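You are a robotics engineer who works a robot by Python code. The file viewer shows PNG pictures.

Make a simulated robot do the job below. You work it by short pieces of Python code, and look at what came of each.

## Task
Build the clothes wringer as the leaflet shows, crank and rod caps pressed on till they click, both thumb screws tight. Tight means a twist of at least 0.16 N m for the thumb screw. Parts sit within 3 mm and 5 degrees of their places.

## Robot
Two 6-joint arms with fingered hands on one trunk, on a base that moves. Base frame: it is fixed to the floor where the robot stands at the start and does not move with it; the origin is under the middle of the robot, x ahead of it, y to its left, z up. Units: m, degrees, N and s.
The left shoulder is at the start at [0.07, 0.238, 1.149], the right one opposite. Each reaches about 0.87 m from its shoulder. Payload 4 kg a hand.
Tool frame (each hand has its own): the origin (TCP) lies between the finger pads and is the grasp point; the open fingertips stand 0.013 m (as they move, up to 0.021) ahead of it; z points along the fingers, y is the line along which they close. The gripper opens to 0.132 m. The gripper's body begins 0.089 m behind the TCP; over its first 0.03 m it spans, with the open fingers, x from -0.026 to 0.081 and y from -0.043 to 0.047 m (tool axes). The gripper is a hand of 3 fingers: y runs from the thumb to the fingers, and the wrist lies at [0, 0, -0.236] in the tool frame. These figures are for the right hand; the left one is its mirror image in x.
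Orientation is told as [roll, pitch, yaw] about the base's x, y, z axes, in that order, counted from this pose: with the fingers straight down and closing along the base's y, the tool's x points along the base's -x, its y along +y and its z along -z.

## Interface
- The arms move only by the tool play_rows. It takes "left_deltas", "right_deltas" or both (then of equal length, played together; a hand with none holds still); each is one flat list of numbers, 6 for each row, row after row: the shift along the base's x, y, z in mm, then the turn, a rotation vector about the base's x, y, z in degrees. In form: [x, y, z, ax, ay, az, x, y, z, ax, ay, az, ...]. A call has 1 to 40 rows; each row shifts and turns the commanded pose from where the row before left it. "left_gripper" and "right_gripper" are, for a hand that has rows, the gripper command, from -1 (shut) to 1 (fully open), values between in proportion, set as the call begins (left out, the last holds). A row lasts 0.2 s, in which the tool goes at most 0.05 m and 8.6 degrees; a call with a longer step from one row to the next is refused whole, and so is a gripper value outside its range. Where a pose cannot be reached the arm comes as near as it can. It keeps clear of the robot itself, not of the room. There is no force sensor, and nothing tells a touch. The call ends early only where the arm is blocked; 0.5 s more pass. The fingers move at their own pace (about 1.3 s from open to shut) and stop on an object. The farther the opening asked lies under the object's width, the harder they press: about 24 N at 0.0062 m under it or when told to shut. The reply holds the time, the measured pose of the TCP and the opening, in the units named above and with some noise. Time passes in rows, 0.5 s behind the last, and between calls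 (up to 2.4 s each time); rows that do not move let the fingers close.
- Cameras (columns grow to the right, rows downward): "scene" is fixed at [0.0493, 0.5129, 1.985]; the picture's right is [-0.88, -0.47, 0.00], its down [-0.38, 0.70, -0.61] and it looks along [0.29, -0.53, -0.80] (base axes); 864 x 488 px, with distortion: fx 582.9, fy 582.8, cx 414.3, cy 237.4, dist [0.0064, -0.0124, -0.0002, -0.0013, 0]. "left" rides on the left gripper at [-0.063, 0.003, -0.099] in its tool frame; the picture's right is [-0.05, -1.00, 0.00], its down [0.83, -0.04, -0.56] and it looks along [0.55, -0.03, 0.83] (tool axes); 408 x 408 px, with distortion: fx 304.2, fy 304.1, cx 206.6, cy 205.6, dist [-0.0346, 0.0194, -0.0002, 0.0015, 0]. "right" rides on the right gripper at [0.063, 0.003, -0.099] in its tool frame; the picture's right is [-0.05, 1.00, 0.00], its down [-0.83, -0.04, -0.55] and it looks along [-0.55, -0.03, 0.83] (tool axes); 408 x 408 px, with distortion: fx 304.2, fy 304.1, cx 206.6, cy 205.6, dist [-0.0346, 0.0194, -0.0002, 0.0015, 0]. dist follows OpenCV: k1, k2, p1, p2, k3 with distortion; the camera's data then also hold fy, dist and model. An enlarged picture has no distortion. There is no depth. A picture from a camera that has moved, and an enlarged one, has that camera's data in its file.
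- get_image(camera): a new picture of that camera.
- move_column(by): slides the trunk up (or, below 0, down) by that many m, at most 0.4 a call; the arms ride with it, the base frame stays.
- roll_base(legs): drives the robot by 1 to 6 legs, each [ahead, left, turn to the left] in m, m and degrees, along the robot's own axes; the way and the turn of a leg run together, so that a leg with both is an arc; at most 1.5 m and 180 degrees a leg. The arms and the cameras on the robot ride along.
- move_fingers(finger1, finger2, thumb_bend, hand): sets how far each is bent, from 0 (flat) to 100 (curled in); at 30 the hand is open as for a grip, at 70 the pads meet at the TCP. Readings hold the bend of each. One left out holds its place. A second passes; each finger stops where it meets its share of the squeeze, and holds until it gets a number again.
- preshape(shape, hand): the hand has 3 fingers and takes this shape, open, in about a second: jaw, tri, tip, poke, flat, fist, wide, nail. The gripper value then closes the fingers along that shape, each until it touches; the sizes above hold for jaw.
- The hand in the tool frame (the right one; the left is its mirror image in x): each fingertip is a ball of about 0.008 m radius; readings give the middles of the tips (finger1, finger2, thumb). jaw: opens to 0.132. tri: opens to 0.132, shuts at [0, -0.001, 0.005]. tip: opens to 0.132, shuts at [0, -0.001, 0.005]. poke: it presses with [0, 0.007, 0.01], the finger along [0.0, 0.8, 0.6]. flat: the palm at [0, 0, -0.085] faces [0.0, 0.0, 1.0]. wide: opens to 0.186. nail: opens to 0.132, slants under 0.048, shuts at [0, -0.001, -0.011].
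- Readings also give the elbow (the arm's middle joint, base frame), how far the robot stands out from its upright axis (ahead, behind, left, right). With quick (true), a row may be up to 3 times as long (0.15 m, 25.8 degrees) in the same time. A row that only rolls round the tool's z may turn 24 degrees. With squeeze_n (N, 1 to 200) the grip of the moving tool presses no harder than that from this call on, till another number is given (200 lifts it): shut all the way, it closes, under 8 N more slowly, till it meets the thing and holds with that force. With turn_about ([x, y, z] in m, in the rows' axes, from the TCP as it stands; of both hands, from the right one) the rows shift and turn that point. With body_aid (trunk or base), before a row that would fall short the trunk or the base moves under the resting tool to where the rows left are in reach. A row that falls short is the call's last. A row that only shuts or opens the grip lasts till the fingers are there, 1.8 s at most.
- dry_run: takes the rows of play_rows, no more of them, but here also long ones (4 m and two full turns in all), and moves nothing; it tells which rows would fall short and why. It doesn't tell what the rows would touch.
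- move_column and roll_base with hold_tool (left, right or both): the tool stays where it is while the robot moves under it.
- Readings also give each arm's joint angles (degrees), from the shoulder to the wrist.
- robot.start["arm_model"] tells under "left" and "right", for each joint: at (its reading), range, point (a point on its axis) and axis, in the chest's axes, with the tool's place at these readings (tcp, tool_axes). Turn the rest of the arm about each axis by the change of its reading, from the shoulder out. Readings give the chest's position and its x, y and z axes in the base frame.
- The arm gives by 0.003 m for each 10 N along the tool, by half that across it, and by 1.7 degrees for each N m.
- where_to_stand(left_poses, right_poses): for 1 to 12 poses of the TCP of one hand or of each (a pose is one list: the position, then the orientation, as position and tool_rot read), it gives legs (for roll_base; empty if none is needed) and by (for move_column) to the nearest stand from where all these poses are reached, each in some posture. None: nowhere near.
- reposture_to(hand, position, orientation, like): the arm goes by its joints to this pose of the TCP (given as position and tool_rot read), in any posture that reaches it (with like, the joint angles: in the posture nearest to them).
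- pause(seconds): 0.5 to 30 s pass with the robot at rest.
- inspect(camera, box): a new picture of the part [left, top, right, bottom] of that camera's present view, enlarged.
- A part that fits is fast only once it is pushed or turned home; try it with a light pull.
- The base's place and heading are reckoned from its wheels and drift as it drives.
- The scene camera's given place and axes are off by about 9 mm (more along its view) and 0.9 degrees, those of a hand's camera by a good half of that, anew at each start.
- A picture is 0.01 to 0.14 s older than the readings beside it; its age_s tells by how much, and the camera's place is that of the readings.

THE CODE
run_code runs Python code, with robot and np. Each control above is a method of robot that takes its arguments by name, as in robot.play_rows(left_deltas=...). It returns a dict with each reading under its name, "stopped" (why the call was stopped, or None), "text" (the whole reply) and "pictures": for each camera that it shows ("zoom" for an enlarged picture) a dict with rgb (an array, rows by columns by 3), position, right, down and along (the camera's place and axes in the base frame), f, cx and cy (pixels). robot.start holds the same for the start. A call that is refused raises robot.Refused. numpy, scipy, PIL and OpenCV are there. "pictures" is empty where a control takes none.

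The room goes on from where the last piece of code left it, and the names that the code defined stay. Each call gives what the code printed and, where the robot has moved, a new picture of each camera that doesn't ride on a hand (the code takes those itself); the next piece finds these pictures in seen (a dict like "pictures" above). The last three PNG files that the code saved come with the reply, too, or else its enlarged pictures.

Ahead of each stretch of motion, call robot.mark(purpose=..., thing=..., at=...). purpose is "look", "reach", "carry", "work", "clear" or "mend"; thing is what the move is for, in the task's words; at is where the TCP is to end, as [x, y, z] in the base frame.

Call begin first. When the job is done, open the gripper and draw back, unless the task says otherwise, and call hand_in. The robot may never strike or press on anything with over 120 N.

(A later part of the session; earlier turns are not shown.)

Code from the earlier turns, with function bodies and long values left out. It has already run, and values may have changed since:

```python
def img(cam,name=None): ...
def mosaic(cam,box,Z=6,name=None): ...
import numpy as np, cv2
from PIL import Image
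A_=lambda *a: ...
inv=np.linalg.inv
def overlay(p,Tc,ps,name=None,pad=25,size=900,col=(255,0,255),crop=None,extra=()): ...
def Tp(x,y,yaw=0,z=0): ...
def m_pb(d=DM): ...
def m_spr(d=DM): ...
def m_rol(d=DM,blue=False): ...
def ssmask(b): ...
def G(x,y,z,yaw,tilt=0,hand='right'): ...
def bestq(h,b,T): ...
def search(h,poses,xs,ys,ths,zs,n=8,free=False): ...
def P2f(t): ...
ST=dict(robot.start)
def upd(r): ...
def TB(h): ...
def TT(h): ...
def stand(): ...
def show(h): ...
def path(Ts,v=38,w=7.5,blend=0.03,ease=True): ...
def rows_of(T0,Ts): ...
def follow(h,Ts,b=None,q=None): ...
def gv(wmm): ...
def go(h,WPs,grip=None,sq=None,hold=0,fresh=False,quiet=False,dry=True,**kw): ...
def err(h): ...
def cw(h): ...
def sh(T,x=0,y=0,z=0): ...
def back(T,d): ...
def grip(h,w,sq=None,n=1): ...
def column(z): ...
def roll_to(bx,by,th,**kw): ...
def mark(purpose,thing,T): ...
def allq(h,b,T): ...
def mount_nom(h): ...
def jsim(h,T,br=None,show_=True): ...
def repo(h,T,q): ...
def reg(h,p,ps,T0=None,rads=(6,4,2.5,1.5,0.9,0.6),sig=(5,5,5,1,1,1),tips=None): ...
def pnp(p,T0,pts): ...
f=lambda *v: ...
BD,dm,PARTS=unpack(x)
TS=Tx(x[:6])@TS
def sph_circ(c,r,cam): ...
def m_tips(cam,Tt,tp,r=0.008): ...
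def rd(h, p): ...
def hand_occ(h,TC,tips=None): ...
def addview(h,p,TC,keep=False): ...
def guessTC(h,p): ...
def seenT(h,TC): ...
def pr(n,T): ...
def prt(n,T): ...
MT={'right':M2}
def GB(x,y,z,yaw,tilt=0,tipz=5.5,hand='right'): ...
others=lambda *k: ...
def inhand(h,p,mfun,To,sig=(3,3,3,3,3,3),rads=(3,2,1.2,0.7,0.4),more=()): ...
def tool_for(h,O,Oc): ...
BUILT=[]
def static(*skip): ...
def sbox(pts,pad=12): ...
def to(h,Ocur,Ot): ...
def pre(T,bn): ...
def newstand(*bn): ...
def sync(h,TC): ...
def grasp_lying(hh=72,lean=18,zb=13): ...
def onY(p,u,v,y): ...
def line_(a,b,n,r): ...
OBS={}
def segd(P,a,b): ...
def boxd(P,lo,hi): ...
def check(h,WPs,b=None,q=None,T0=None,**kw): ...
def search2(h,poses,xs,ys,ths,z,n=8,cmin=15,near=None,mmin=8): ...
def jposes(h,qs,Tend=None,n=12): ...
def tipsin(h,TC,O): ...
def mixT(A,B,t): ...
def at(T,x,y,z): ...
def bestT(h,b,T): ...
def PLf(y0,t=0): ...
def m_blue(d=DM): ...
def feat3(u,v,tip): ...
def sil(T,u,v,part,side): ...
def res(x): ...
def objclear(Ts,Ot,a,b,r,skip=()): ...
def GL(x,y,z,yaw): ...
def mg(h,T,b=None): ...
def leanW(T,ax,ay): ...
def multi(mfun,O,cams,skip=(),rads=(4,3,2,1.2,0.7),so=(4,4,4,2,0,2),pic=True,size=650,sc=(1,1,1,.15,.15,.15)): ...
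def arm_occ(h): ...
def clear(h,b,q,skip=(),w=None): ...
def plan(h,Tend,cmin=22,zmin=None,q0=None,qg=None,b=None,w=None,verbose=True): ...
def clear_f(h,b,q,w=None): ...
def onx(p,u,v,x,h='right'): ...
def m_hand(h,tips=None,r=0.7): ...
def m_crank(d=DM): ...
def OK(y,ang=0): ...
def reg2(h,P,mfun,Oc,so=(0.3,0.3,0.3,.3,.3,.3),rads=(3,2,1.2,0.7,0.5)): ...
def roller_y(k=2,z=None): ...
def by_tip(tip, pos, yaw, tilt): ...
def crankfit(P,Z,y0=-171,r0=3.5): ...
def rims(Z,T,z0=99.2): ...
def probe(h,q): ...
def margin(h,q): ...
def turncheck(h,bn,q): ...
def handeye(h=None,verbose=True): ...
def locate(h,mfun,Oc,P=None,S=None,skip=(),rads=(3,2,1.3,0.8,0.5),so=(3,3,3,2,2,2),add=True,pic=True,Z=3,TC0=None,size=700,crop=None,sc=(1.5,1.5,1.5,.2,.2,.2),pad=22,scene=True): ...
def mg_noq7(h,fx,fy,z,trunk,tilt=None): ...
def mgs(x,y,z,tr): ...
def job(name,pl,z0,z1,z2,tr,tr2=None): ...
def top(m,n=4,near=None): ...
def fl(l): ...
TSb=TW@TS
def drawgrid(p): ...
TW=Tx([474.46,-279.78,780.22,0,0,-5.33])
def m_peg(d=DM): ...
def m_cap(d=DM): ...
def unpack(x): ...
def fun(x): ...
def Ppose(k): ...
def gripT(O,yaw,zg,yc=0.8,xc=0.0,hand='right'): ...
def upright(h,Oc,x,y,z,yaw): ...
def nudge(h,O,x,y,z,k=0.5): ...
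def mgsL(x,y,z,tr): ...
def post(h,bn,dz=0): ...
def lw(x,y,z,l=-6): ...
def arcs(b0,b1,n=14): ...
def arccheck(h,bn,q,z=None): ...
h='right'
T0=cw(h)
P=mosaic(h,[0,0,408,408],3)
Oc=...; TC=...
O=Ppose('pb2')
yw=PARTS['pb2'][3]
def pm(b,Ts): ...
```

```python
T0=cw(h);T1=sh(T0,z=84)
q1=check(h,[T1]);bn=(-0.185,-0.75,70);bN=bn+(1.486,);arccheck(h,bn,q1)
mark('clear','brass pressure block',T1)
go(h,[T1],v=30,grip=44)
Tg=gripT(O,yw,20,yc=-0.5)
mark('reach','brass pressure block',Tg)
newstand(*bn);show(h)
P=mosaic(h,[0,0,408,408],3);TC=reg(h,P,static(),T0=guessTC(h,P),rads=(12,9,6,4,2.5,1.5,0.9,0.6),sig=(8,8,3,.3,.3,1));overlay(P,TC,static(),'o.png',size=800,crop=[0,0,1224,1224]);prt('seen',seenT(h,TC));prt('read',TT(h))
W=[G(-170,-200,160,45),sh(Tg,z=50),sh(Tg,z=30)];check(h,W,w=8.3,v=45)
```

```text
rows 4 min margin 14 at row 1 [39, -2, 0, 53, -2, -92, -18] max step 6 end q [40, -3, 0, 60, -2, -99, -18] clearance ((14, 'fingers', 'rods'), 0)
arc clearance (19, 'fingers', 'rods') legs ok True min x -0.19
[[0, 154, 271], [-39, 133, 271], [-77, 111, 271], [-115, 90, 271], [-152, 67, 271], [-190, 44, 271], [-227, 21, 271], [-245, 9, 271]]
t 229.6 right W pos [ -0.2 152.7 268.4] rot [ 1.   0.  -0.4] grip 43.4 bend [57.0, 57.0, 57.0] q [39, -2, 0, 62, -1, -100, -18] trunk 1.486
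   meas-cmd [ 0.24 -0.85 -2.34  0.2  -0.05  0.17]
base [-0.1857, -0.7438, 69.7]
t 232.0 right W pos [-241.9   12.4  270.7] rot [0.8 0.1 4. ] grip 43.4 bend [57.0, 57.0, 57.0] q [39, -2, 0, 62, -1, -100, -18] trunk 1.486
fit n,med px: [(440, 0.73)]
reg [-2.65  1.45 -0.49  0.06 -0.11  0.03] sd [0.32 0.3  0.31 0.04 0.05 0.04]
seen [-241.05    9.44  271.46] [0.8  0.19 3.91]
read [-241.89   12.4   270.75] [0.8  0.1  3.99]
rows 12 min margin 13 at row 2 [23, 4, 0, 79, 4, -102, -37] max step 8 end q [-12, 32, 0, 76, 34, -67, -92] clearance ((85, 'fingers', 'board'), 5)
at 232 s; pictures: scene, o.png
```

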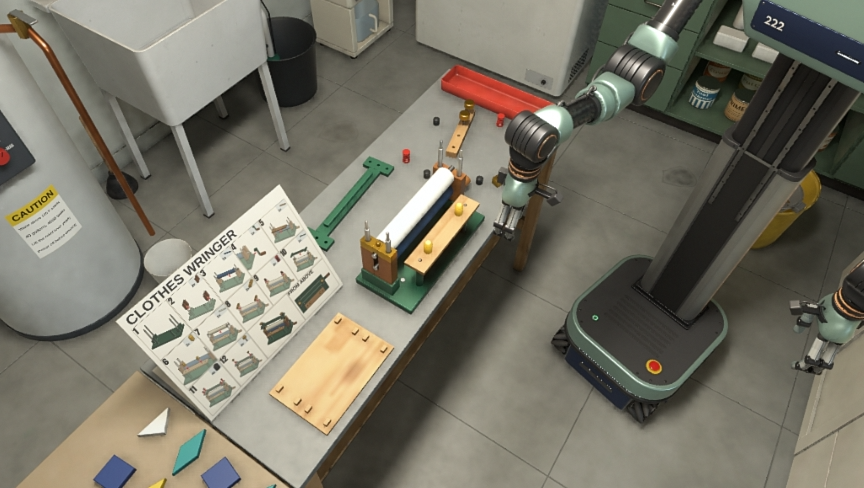

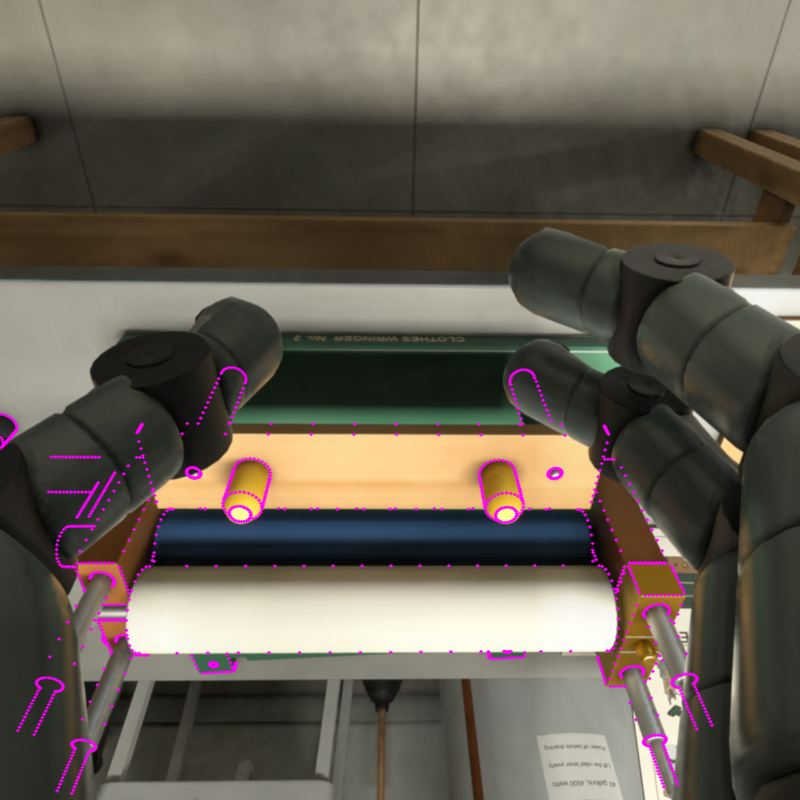

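```python
addview(h,P,TC);sync(h,TC)
go(h,W,w=8.3,v=45,blend=0.02)
P=mosaic(h,[0,0,408,408],3)
TC,Oc=locate(h,m_pb,inv(guessTC(h,P))@O,P=P,skip=('pb2',),so=(2,2,1,.2,.2,1),sc=(2,2,2,.2,.2,.3))
print(tipsin(h,TC,TC@Oc))
p1=img('scene')
for uv in [(828,262),(806,400),(792,480)]:
    d=TSb[:3,:3]@A_((uv[0]-p1['cx'])/p1['f'],(uv[1]-p1['cy'])/p1['f'],1);print(np.round(TSb[:3,3]-d*TSb[2,3]/d[2],2))
print(ST['left_elbow'],ST['left_position'])
```

```text
TW [ 469.8  -273.43  780.15   -5.1 ] res [0.0, 0.01, -1.09, 0.07, 0.06, 0.0]
t 234.9 right W pos [ -78.4 -337.    47.5] rot [-0.1  0.  68.9] grip 43.4 bend [57.0, 57.0, 57.0] q [-11, 32, 0, 75, 34, -67, -93] trunk 1.487
   meas-cmd [ 1.55  1.61 -2.55 -0.04 -0.09 -0.1 ]
fit n,med px: [(288, 0.73), (80, 0.34)]
cam [-1.22 -0.69 -0.84 -0.01  0.13 -0.01] sd [0.4  0.37 0.24 0.1  0.13 0.09] 
obj [ 1.02  0.94  0.06  0.03  0.11 -0.05] sd [0.09 0.08 0.2  0.19 0.17 0.11]
OBJECT [ -79.63 -338.76    0.38] [ 0.13  0.09 69.03]
TW [ 469.61 -272.79  780.18   -5.13] res [0.52, -0.37, -0.3, -0.1, -0.02, -0.05]
[[-10.7  28.5  42. ]
 [ 13.4  29.   42.1]
 [  1.1 -32.2  43. ]]
[-0.8  -1.55  0.  ]
[-0.79 -0.86  0.  ]
[-0.78 -0.55  0.  ]
[-0.4964, -0.5725, 1.1871] [-0.3581, -0.2904, 0.9756]
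at 235 s; pictures: scene, o.png
```

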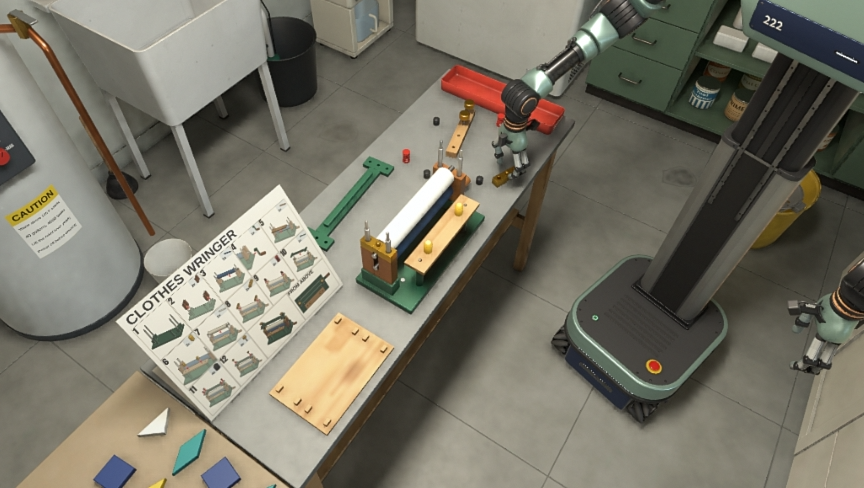

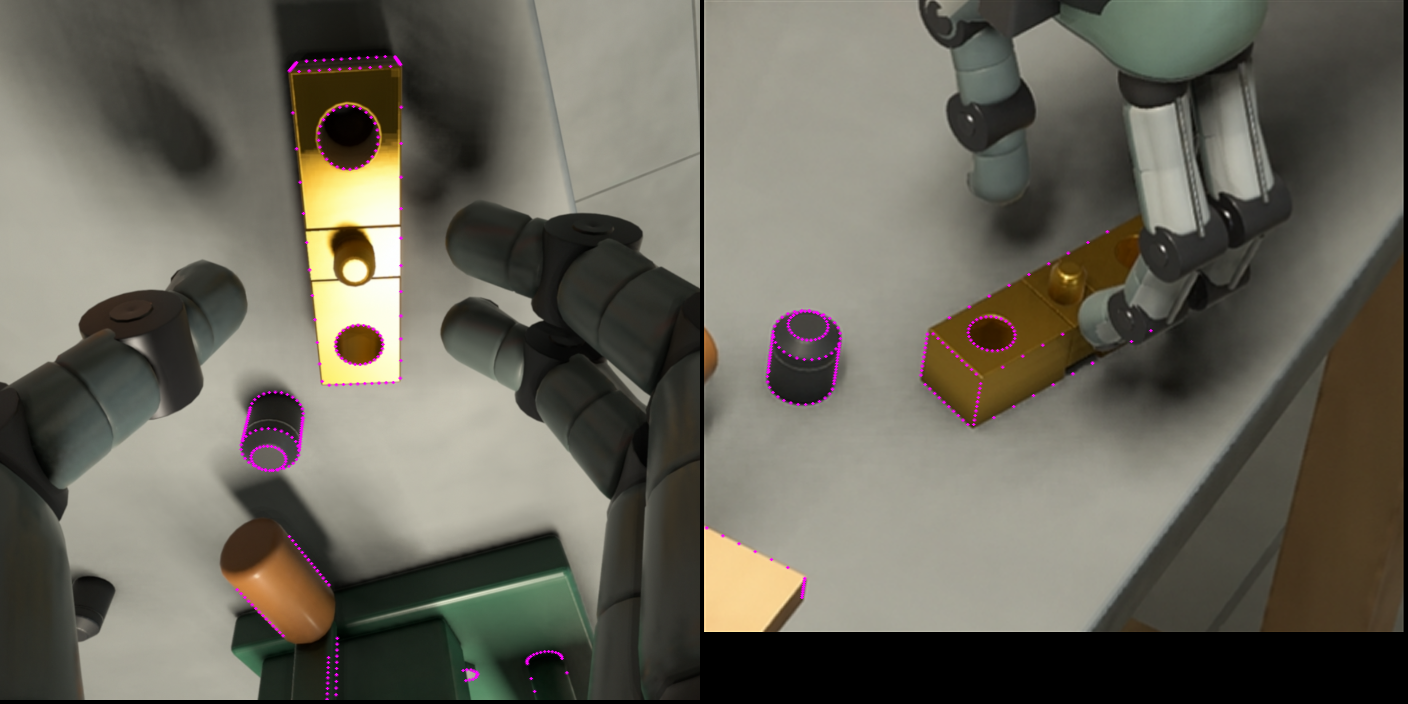

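```python
O=TC@Oc;sync(h,TC);Tg=gripT(O,np.degrees(np.arctan2(O[1,0],O[0,0])),20,yc=-1.2)
go(h,[Tg],v=14)
P=mosaic(h,[0,0,408,408],3)
TC,Oc=locate(h,m_pb,inv(guessTC(h,P))@O,P=P,skip=('pb2',),so=(2,2,2,.3,.3,1),sc=(2,2,2,.2,.2,.3),pic=False)
tp=tipsin(h,TC,TC@Oc);print(tp)
if tp[:,2].max()<17.3 and tp[:,2].min()>12.5 and abs(tp[2,0])<3 and abs(tp[0,1]+tp[2,1])<6:
    grip(h,0,20);del PARTS['pb2']
    mark('carry','brass pressure block',G(0,-150,182,0))
    go(h,[sh(cw(h),z=30)],v=14)
    P=mosaic(h,[0,0,408,408],3)
    TC,Oc=locate(h,m_pb,Oc,P=P,so=(2,2,2,3,3,2),sc=(2,2,2,.2,.2,.3))
    print(tipsin(h,TC,TC@Oc));pr('in tool',MT[h]@Oc)
```

```text
t 235.7 right W pos [ -81.4 -338.9   22.1] rot [ 0.   0.1 68.9] grip 43.4 bend [57.0, 57.0, 57.0] q [-8, 28, 0, 68, 32, -63, -96] trunk 1.487
   meas-cmd [-0.69 -0.61  1.75 -0.09  0.04 -0.1 ]
fit n,med px: [(241, 0.64), (82, 0.32)]
cam [ 0.6   1.6  -0.56 -0.03  0.01 -0.01] sd [0.45 0.52 0.22 0.16 0.16 0.19] 
obj [-1.06 -0.77 -1.52  0.04 -0.13  0.09] sd [0.08 0.1  0.15 0.26 0.16 0.1 ]
OBJECT [ -79.42 -338.79    0.25] [ 0.18 -0.07 69.13]
TW [ 469.69 -273.32  780.16   -5.14] res [-0.61, 0.36, -1.37, -0.0, -0.03, -0.0]
[[-11.2  32.1  17.4]
 [ 12.9  32.5  17.4]
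 [  0.4 -28.6  18.5]]
at 236 s; pictures: scene, n.png
```

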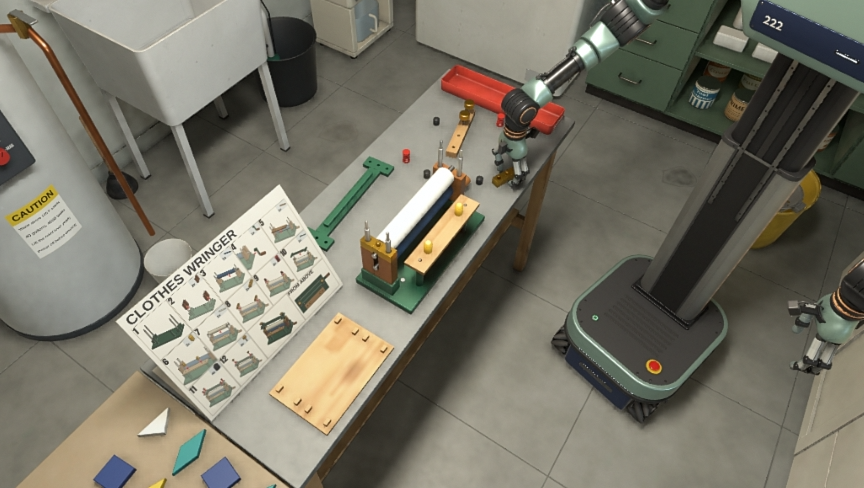

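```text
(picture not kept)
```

```python
go(h,[sh(cw(h),z=-2.6)],grip=0,sq=20,hold=3,v=10);del PARTS['pb2']
print(ST['right_fingertips'])
mark('carry','brass pressure block',G(0,-150,182,0))
go(h,[sh(cw(h),z=30)],v=14)
P=mosaic(h,[0,0,408,408],3)
Oc=inv(MT[h])@sh(MT[h]@Oc,z=-2.5)
TC,Oc=locate(h,m_pb,Oc,P=P,so=(2,2,2,3,3,2),sc=(2,2,2,.2,.2,.3))
print(tipsin(h,TC,TC@Oc));pr('in tool',MT[h]@Oc)
```

```text
t 237.0 right W pos [ -81.7 -337.5   18. ] rot [ 0.   0.  68.9] grip 20.0 bend [64.0, 64.0, 63.0] q [-8, 28, 0, 68, 32, -63, -96] trunk 1.487
   meas-cmd [-0.88  0.38  0.25 -0.   -0.   -0.1 ]
[[0.0111, 0.0178, 0.0056], [-0.0123, 0.0183, 0.0064], [-0.0006, -0.022, 0.0055]]
t 238.8 right W pos [ -81.8 -337.3   49. ] rot [ 0.   0.1 68.9] grip 19.4 bend [65.0, 65.0, 63.0] q [-11, 31, 0, 76, 34, -67, -92] trunk 1.485
   meas-cmd [-0.99  0.57  1.25 -0.09  0.04 -0.1 ]
fit n,med px: [(280, 0.67), (74, 0.27)]
cam [-0.87 -0.5  -0.34 -0.04  0.03  0.03] sd [0.35 0.35 0.22 0.1  0.11 0.09] 
obj [ 0.16 -0.17  2.25 -1.14  0.65  0.01] sd [0.08 0.15 0.15 0.43 0.17 0.1 ]
OBJECT [ -79.73 -339.09   30.38] [-0.92  0.51 69.06]
TW [ 469.57 -273.06  780.17   -5.14] res [0.37, -0.57, -0.04, -0.04, -0.04, 0.01]
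[[-12.6  18.3  13.2]
 [ 12.6  18.3  13.6]
 [  0.2 -17.   13.8]]
in tool [ 0.22 -2.29 18.01] [179.02  -0.48 179.87]
at 239 s; pictures: scene, o.png
```

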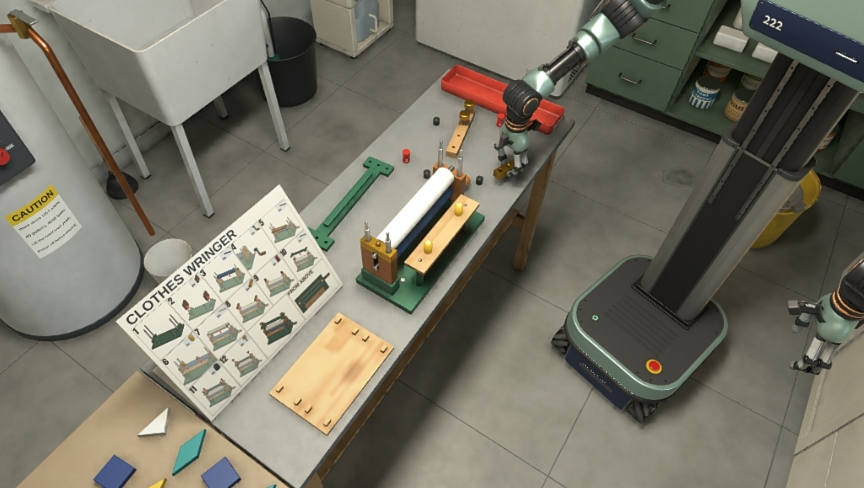

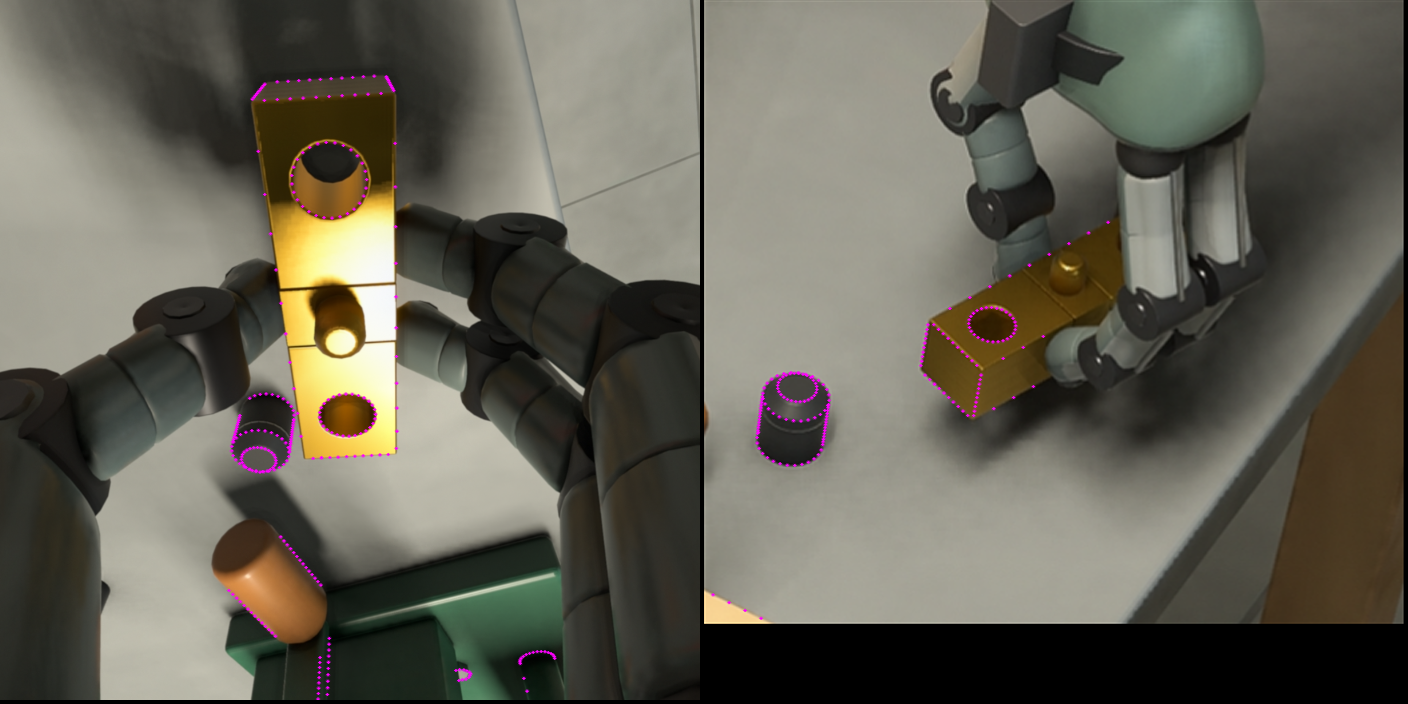

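```python
Th=tool_for(h,Tp(0,-150,0,247),Oc)
W=[G(-55,-290,170,35),G(-15,-220,274,6),sh(Th,z=12),Th]
q1=check(h,W,v=42,w=8.3,blend=0.02)
Ts=path([TB(h)]+[TW@T for T in W],v=42,w=8.3,blend=0.02);Ot=MT[h]@Oc
oc=objclear(Ts,Ot,(-34,0,10),(34,0,10),17);print(oc)
assert min(o[0] for o in oc[:-1])>4
go(h,W,v=42,w=8.3,blend=0.02)
P=mosaic(h,[0,0,408,408],3)
TC,Oc=locate(h,m_pb,Oc,P=P,so=(.7,.7,.7,1,1,.7),sc=(3,3,2,.25,.25,.4),rads=(5,3,2,1.3,.8,.5),pad=30);pr('in tool',MT[h]@Oc)
```

```text
rows 11 min margin 15 at row 9 [24, 35, 0, 75, 32, -100, -25] max step 10 end q [26, 33, 0, 70, 30, -98, -26] clearance ((17, 'fingers', 'rods'), 10)
[(62, 'crank'), (62, 'crank'), (73, 'crank'), (74, 'crank'), (78, 'crank'), (83, 'white'), (72, 'rods'), (57, 'rods'), (36, 'rods'), (13, 'rods'), (1, 'rods')]
t 241.5 right W pos [   0.2 -147.4  266.8] rot [ 0.9 -0.4 -0.1] grip 19.8 bend [65.0, 65.0, 63.0] q [26, 33, 0, 71, 30, -98, -26] trunk 1.486
   meas-cmd [ 0.17  0.6   1.78 -0.08  0.08  0.08]
fit n,med px: [(404, 0.71), (82, 0.25)]
cam [ 2.78 -0.58 -0.16 -0.03 -0.34 -0.15] sd [0.28 0.2  0.28 0.04 0.05 0.04] 
obj [ 0.17 -0.09  0.07 -0.47  0.53 -0.14] sd [0.08 0.13 0.13 0.37 0.15 0.1 ]
OBJECT [  -0.27 -147.59  248.04] [-0.91  0.53 -0.15]
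TW [ 469.57 -273.44  780.21   -5.15] res [0.32, 1.67, 0.13, 0.36, -0.01, 0.07]
in tool [ 0.13 -2.31 17.9 ] [ 178.54   -1.01 -179.97]
at 241 s; pictures: scene, o.png
```

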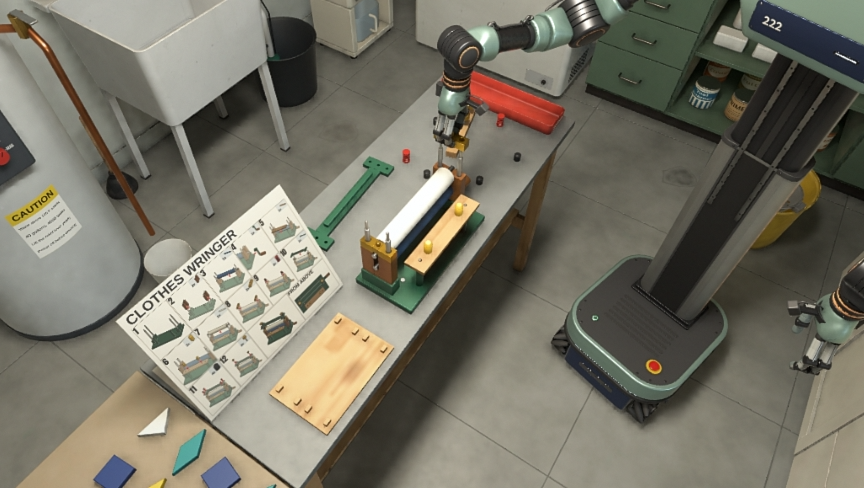

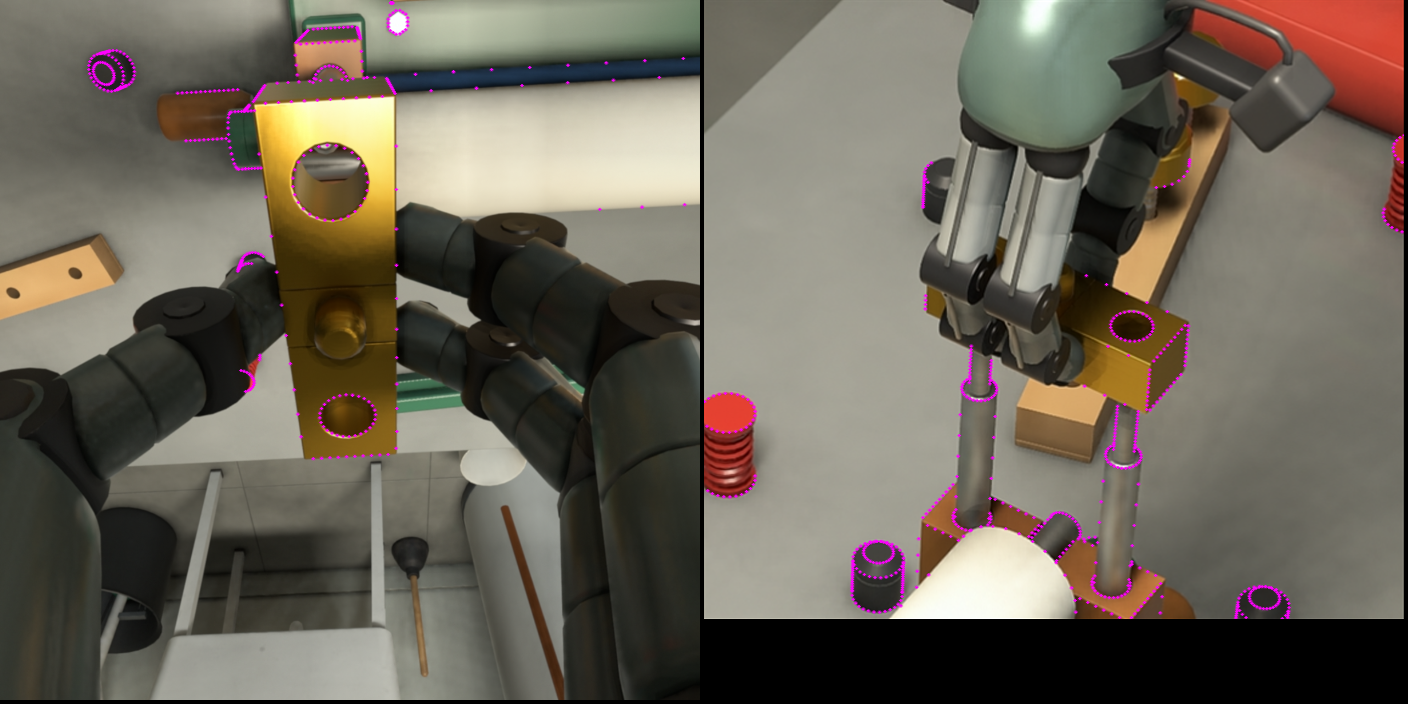

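```python
O=TC@Oc
T1=to(h,O,Tp(0,-149,0,242));T2=to(h,O,Tp(0,-149,0,215.5))
go(h,[T1,T2],v=8,blend=0.002)
P=mosaic(h,[0,0,408,408],3)
TC,Oc=locate(h,m_pb,Oc,P=P,so=(.4,.4,.4,.5,.5,.4),sc=(2,2,2,.2,.2,.3),pad=30,crop=[400,100,800,850])
```

```text
t 243.5 right W pos [  -0.1 -148.4  232.4] rot [ 1.8 -1.  -0.2] grip 19.8 bend [65.0, 65.0, 63.0] q [24, 32, 0, 68, 29, -93, -27] trunk 1.486
   meas-cmd [-0.23  0.95 -0.08 -0.09  0.01 -0.15]
fit n,med px: [(397, 0.69), (81, 1.54)]
cam [ 0.83  0.11 -0.41  0.03 -0.23 -0.11] sd [0.27 0.25 0.23 0.05 0.05 0.05] 
obj [-0.04  0.    0.05 -0.03  0.11  0.04] sd [0.07 0.11 0.12 0.31 0.15 0.09]
OBJECT [   0.09 -150.13  214.36] [ 0.06  0.11 -0.06]
TW [ 469.58 -273.53  780.22   -5.15] res [0.14, 0.27, -0.36, 0.24, 0.04, 0.03]
at 244 s; pictures: scene, o.png
```

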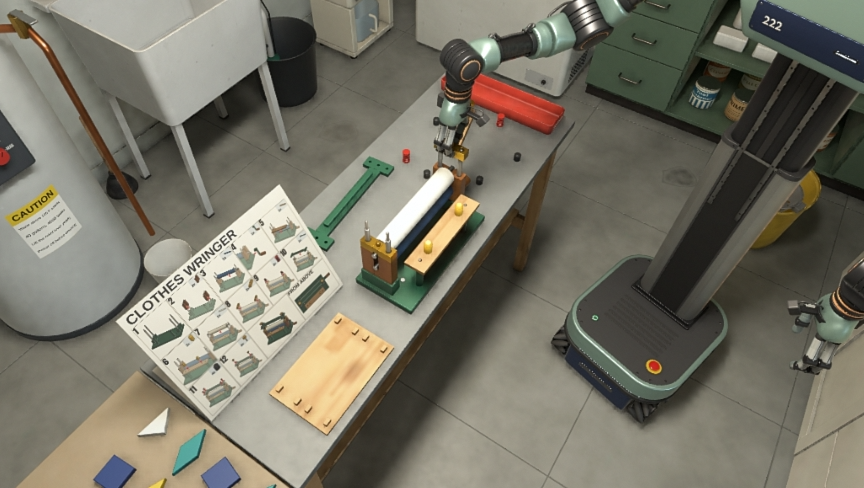

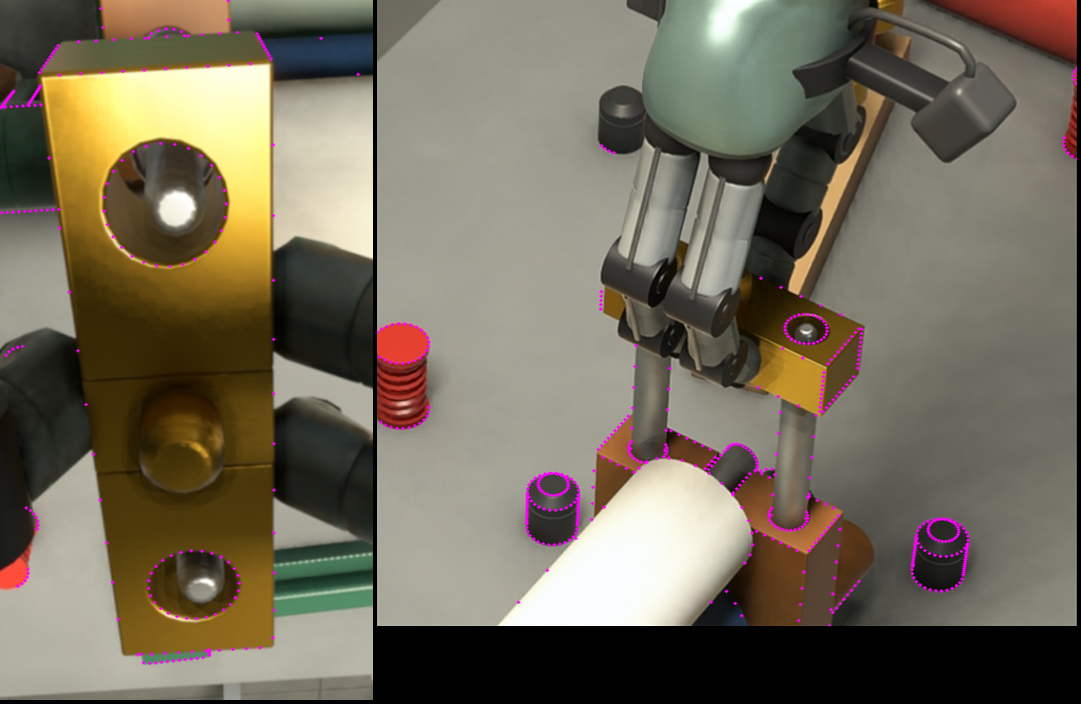

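```python
T0=cw(h)
go(h,[sh(T0,y=1.1,z=-1.2),sh(T0,y=1.1,z=-11)],v=3,blend=0.0005)
P=mosaic(h,[0,0,408,408],3)
TC,Oc=locate(h,m_pb,Oc,P=P,so=(.6,.6,1.5,1.5,1.5,.4),sc=(2,2,2,.2,.2,.3),pad=30,crop=[400,100,800,850]);pr('in tool',MT[h]@Oc);print(tipsin(h,TC,np.eye(4)))
```

```text
t 244.7 right W pos [   0.1 -148.8  222.2] rot [ 1.8 -1.  -0.1] grip 19.3 bend [65.0, 65.0, 63.0] q [24, 31, 0, 66, 28, -91, -28] trunk 1.486
   meas-cmd [-0.09 -0.64  0.72 -0.09  0.01 -0.05]
fit n,med px: [(418, 0.58), (78, 0.19)]
cam [ 0.58  0.06  0.07  0.06 -0.1  -0.04] sd [0.09 0.18 0.19 0.03 0.03 0.03] 
obj [-0.13 -0.07 -0.14  0.28  0.33  0.02] sd [0.07 0.13 0.12 0.37 0.15 0.09]
OBJECT [   0.64 -150.57  203.97] [0.49 0.47 0.02]
TW [ 469.55 -273.6   780.23   -5.15] res [-0.01, 0.29, 0.07, 0.1, 0.06, 0.02]
in tool [ 0.35 -2.36 17.95] [178.79  -1.45 179.99]
[[ -11.9 -132.4  217.3]
 [  13.3 -132.3  217.9]
 [   0.8 -167.7  217.5]]
at 245 s; pictures: scene, o.png
```

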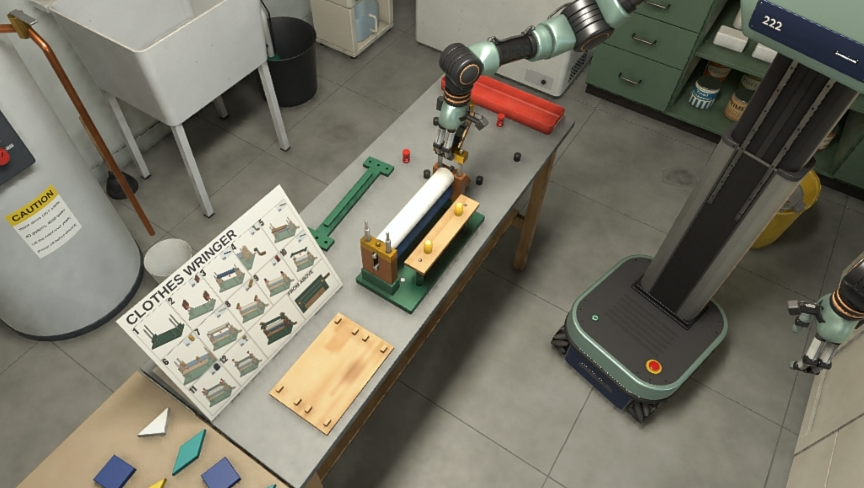

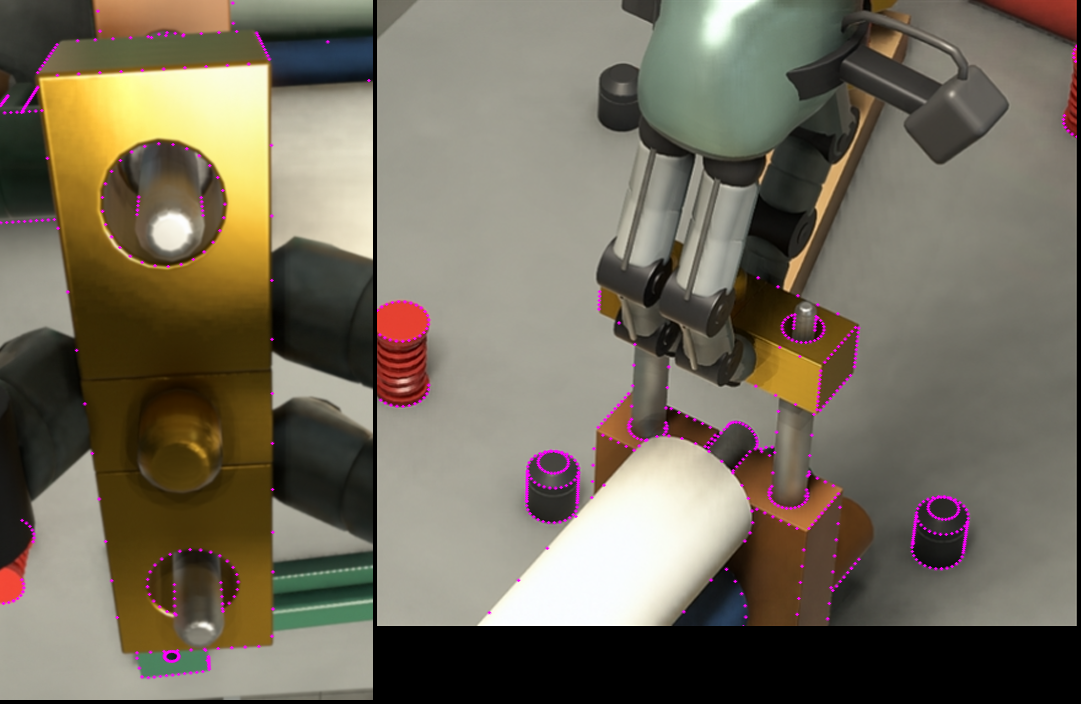

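```python
T0=cw(h)
go(h,[sh(T0,y=0.3,z=-38.5)],v=10)
grip(h,42,n=2)
P=mosaic(h,[0,0,408,408],3)
TC,Oc=locate(h,m_pb,inv(guessTC(h,P))@Tp(0,-150,0,150.5),P=P,so=(1,1,3,1.5,1.5,1),sc=(2,2,2,.2,.2,.3),pad=30,rads=(4,3,2,1.3,.8,.5))
```

```text
t 246.0 right W pos [  -1.  -149.1  183.4] rot [ 1.8 -1.  -0.1] grip 19.5 bend [65.0, 65.0, 63.0] q [25, 29, 0, 58, 26, -85, -30] trunk 1.486
   meas-cmd [-1.15 -1.34  0.42 -0.09  0.01 -0.15]
t 247.4 right W pos [  -1.2 -148.7  183.1] rot [ 1.8 -1.1 -0.1] grip 40.6 bend [57.0, 58.0, 58.0] q [25, 29, 0, 58, 26, -85, -30] trunk 1.486
   tips [[12.1, 28.9, 5.1], [-11.6, 28.2, 5.4], [0.6, -29.9, 3.7]]
fit n,med px: [(558, 0.61), (69, 0.27)]
cam [ 1.    0.69  1.12 -0.1  -0.01 -0.06] sd [0.04 0.08 0.12 0.02 0.02 0.03] 
obj [-1.71 -1.03 -0.64 -0.11  0.53 -0.48] sd [0.09 0.14 0.17 0.43 0.21 0.11]
OBJECT [  -0.23 -150.15  149.48] [-0.16  0.43 -0.45]
TW [ 469.4  -273.66  780.22   -5.16] res [-1.25, 0.73, 0.41, 0.05, -0.1, -0.03]
at 247 s; pictures: scene, o.png
```

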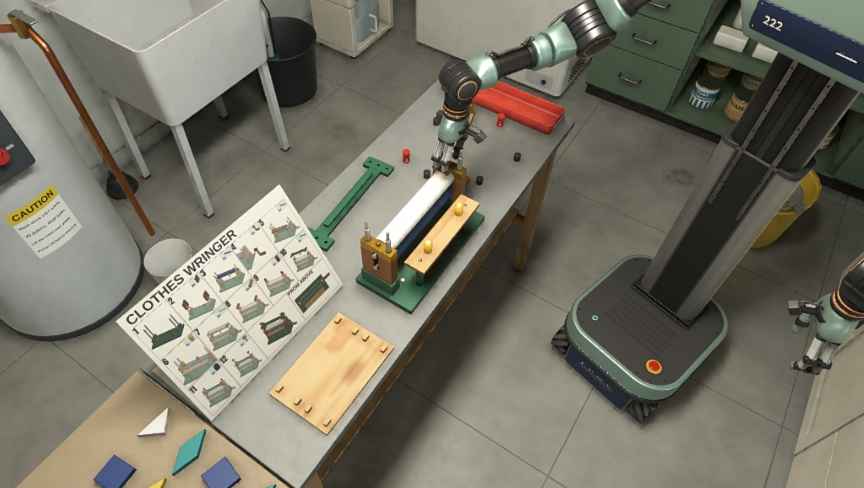

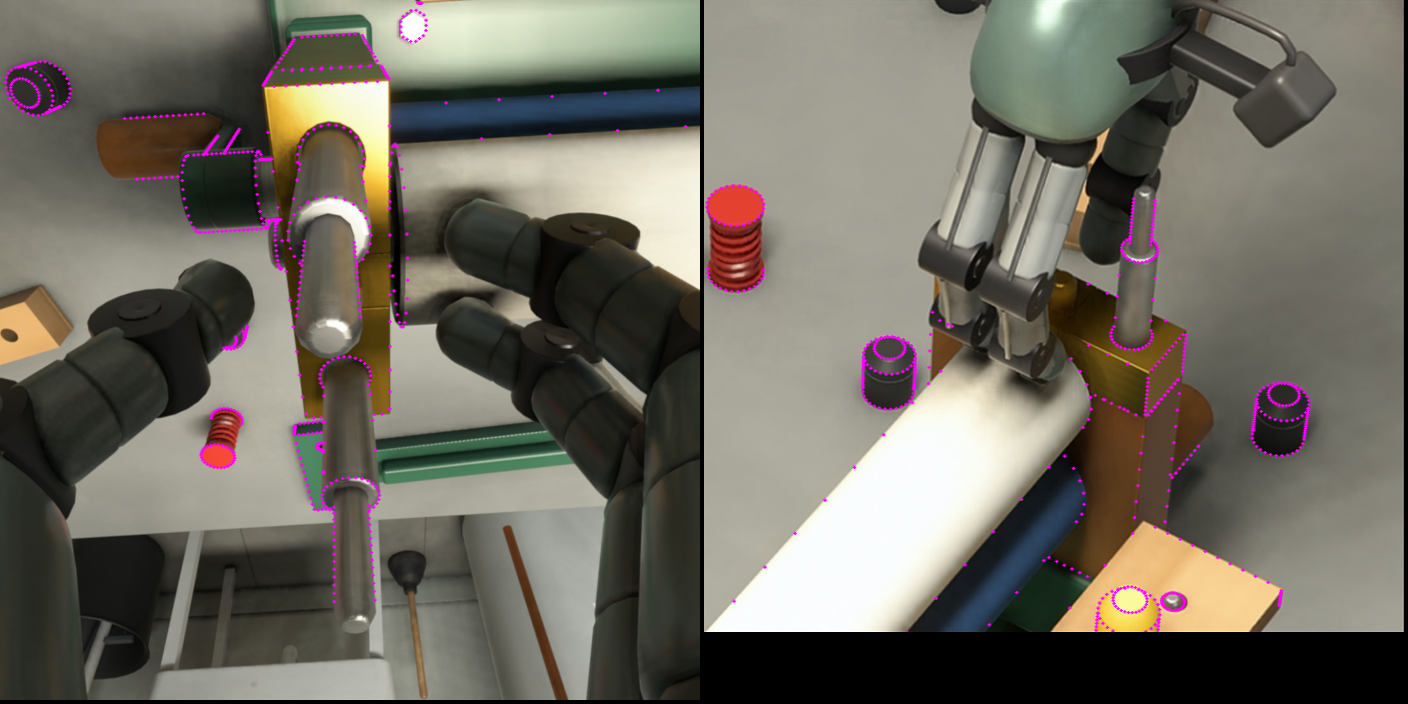

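```python
BUILT.append((m_pb,Tp(-0.2,-150.1,-0.3,149.7)))
OBS['pbR']=np.array([[x,-150,160,12] for x in np.linspace(-32,32,7)],float)
S=mosaic('scene',[465,85,570,140],6)
O=Ppose('spr2');im=overlay(S,TS,static(),size=1000,crop=[0,0,630,330],extra=[A_(x,y,0)/1e3 for x in (-40,0,44,90,130) for y in (-550,-570,-590)]);Image.fromarray(im).save('o.png')
T0=cw(h)
for yaw in (0,40,70):
    Tg=gripT(O,yaw,29)
    W=[sh(T0,z=78),G(5,-230,258,yaw*0.15),G(25,-400,150,yaw*0.6),sh(Tg,z=55),sh(Tg,z=32)];check(h,W,v=45,w=8.3,blend=0.02)
```

```text
rows 13 min margin 18 at row 2 [18, 38, 0, 77, 36, -97, -23] max step 9 end q [-31, 52, 0, 62, 72, -46, -46] clearance ((9, 'fingers', 'rods'), 2)
rows 13 min margin 18 at row 2 [18, 38, 0, 77, 37, -97, -26] max step 13 end q [-31, 52, 0, 62, 72, -46, -86] clearance ((9, 'fingers', 'rods'), 2)
rows 13 min margin 18 at row 2 [18, 39, 0, 77, 37, -97, -28] max step 16 end q [-31, 52, 0, 62, 72, -46, -116] clearance ((9, 'fingers', 'rods'), 2)
at 247 s; pictures: o.png
```

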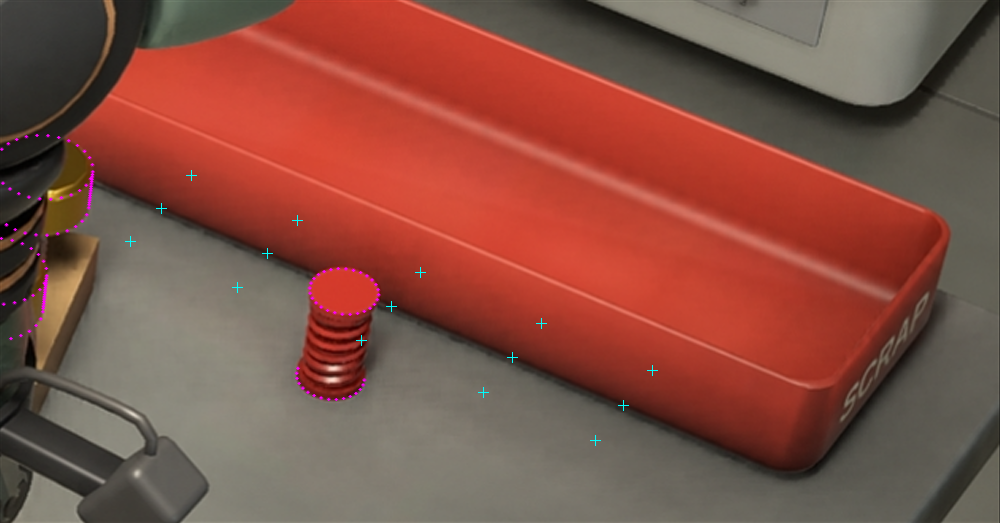

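```python
Tg=gripT(O,80,29)
mark('clear','brass pressure block',sh(T0,z=78))
go(h,[sh(T0,z=62)],v=30,quiet=True) if False else None
W=[sh(T0,z=80),G(5,-230,260,14),G(25,-400,160,52),sh(Tg,z=62),sh(Tg,z=36)];check(h,W,v=45,w=8.3,blend=0.018)
mark('reach','red spring',Tg)
go(h,W,v=45,w=8.3,blend=0.018)
P=mosaic(h,[0,0,408,408],3)
TC,Oc=locate(h,m_spr,inv(guessTC(h,P))@O,P=P,skip=('spr2',),so=(2,2,1,.2,.2,0),sc=(2,2,2,.2,.2,.3),rads=(4,3,2,1.3,.8,.5));pr('in tool',MT[h]@Oc)
```

```text
rows 13 min margin 18 at row 2 [18, 39, 0, 78, 37, -97, -30] max step 16 end q [-32, 53, 0, 63, 72, -46, -126] clearance ((10, 'fingers', 'rods'), 2)
t 250.5 right W pos [  43.7 -529.9   67.2] rot [ 0.2  0.1 80. ] grip 40.6 bend [57.0, 57.0, 58.0] q [-32, 54, 0, 64, 73, -46, -125] trunk 1.486
   meas-cmd [-1.16 -0.57  2.18 -0.06  0.21 -0.04]
fit n,med px: [(193, 0.36), (40, 0.31)]
cam [ 0.51 -0.32 -0.34 -0.29  0.1   0.02] sd [0.29 0.28 0.32 0.06 0.07 0.06] 
obj [ 0.83 -0.44 -0.5  -0.03  0.    0.  ] sd [0.13 0.17 0.35 0.18 0.17 0.  ]
OBJECT [  44.19 -529.01   -0.1 ] [0.27 0.03 0.04]
TW [ 469.48 -273.66  780.2    -5.15] res [-0.09, 0.55, -0.38, -0.08, -0.29, -0.05]
in tool [-0.49 -0.61 66.73] [179.98   0.22 -99.99]
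at 250 s; pictures: scene, o.png
```

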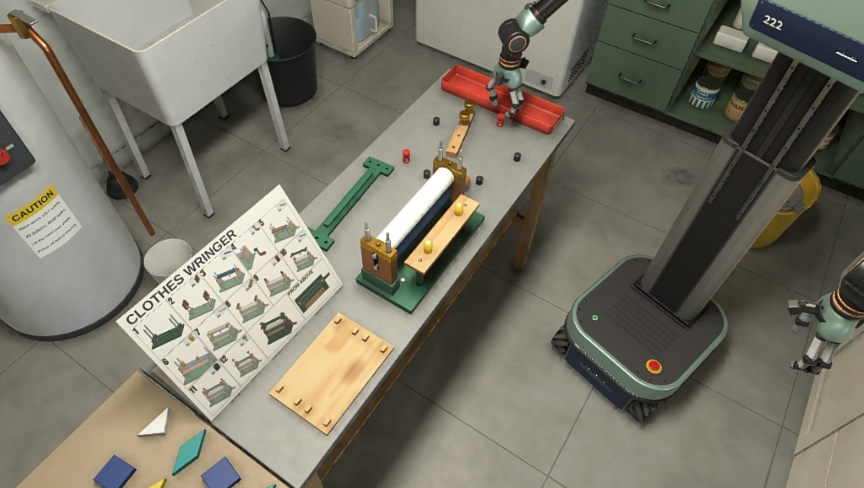

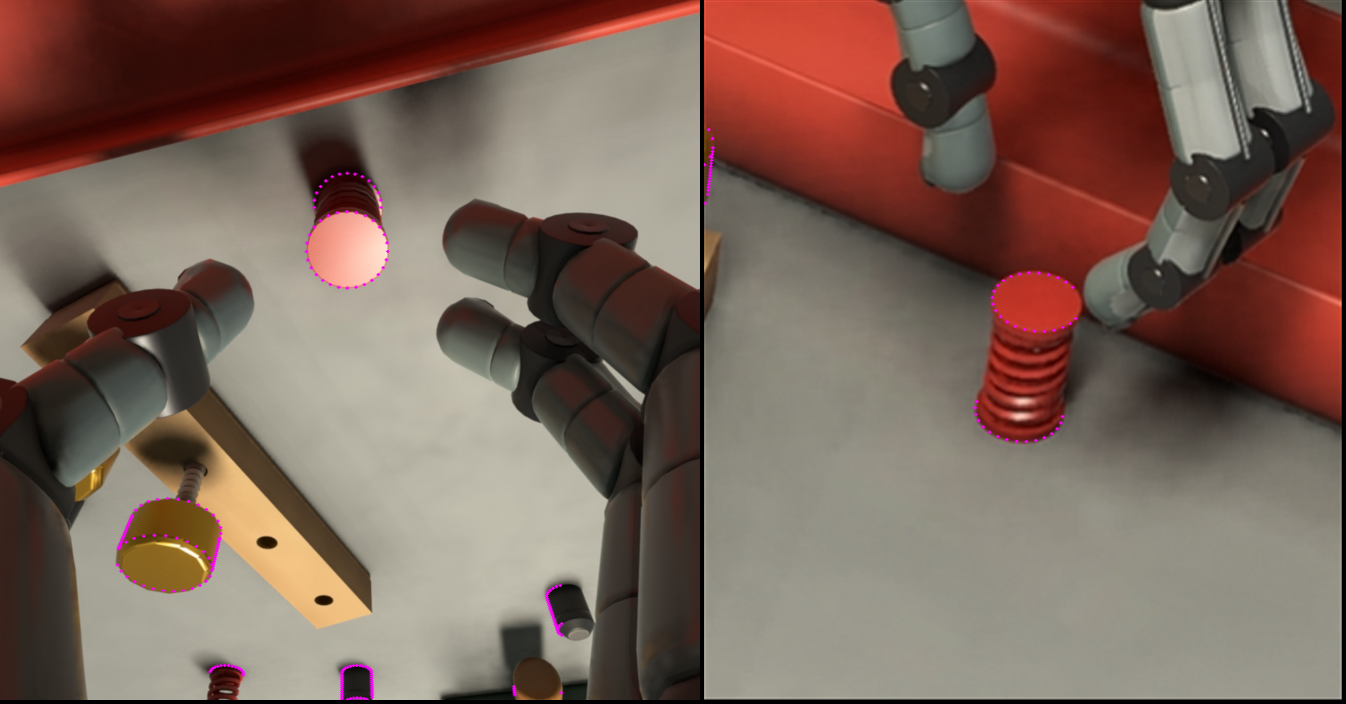

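```python
O=TC@Oc;sync(h,TC);Tg=gripT(Tp(O[0,3]*1e3,O[1,3]*1e3),80,26,yc=1.0,xc=0.3)
go(h,[Tg],v=16)
P=mosaic(h,[0,0,408,408],3)
TC,Oc=locate(h,m_spr,inv(guessTC(h,P))@O,P=P,skip=('spr2',),so=(2,2,1,.2,.2,0),sc=(2,2,2,.2,.2,.3));pr('in tool',MT[h]@Oc);print(ST['right_fingertips'])
```

```text
t 251.7 right W pos [  44.8 -529.3   25.8] rot [-0.2  0.4 80. ] grip 40.6 bend [57.0, 57.0, 58.0] q [-21, 46, 0, 50, 68, -47, -134] trunk 1.486
   meas-cmd [-0.41 -0.36 -0.2  -0.43 -0.13 -0.05]
fit n,med px: [(68, 0.41), (40, 0.24)]
cam [ 0.66 -0.94  0.25  0.07  0.05 -0.07] sd [0.49 0.67 0.37 0.18 0.18 0.23] 
obj [ 0.98  0.35  0.52  0.05 -0.08  0.  ] sd [0.1  0.18 0.32 0.16 0.16 0.  ]
OBJECT [  44.27 -529.26   -0.37] [ 0.26 -0.04  0.13]
TW [ 469.52 -273.52  780.19   -5.14] res [0.56, 0.62, 0.77, -0.0, 0.06, -0.09]
in tool [-0.1   0.28 25.35] [-179.27   -0.01 -100.09]
[[0.0121, 0.0289, 0.0051], [-0.0116, 0.0282, 0.0054], [0.0006, -0.0299, 0.0037]]
at 252 s; pictures: scene, o.png
```

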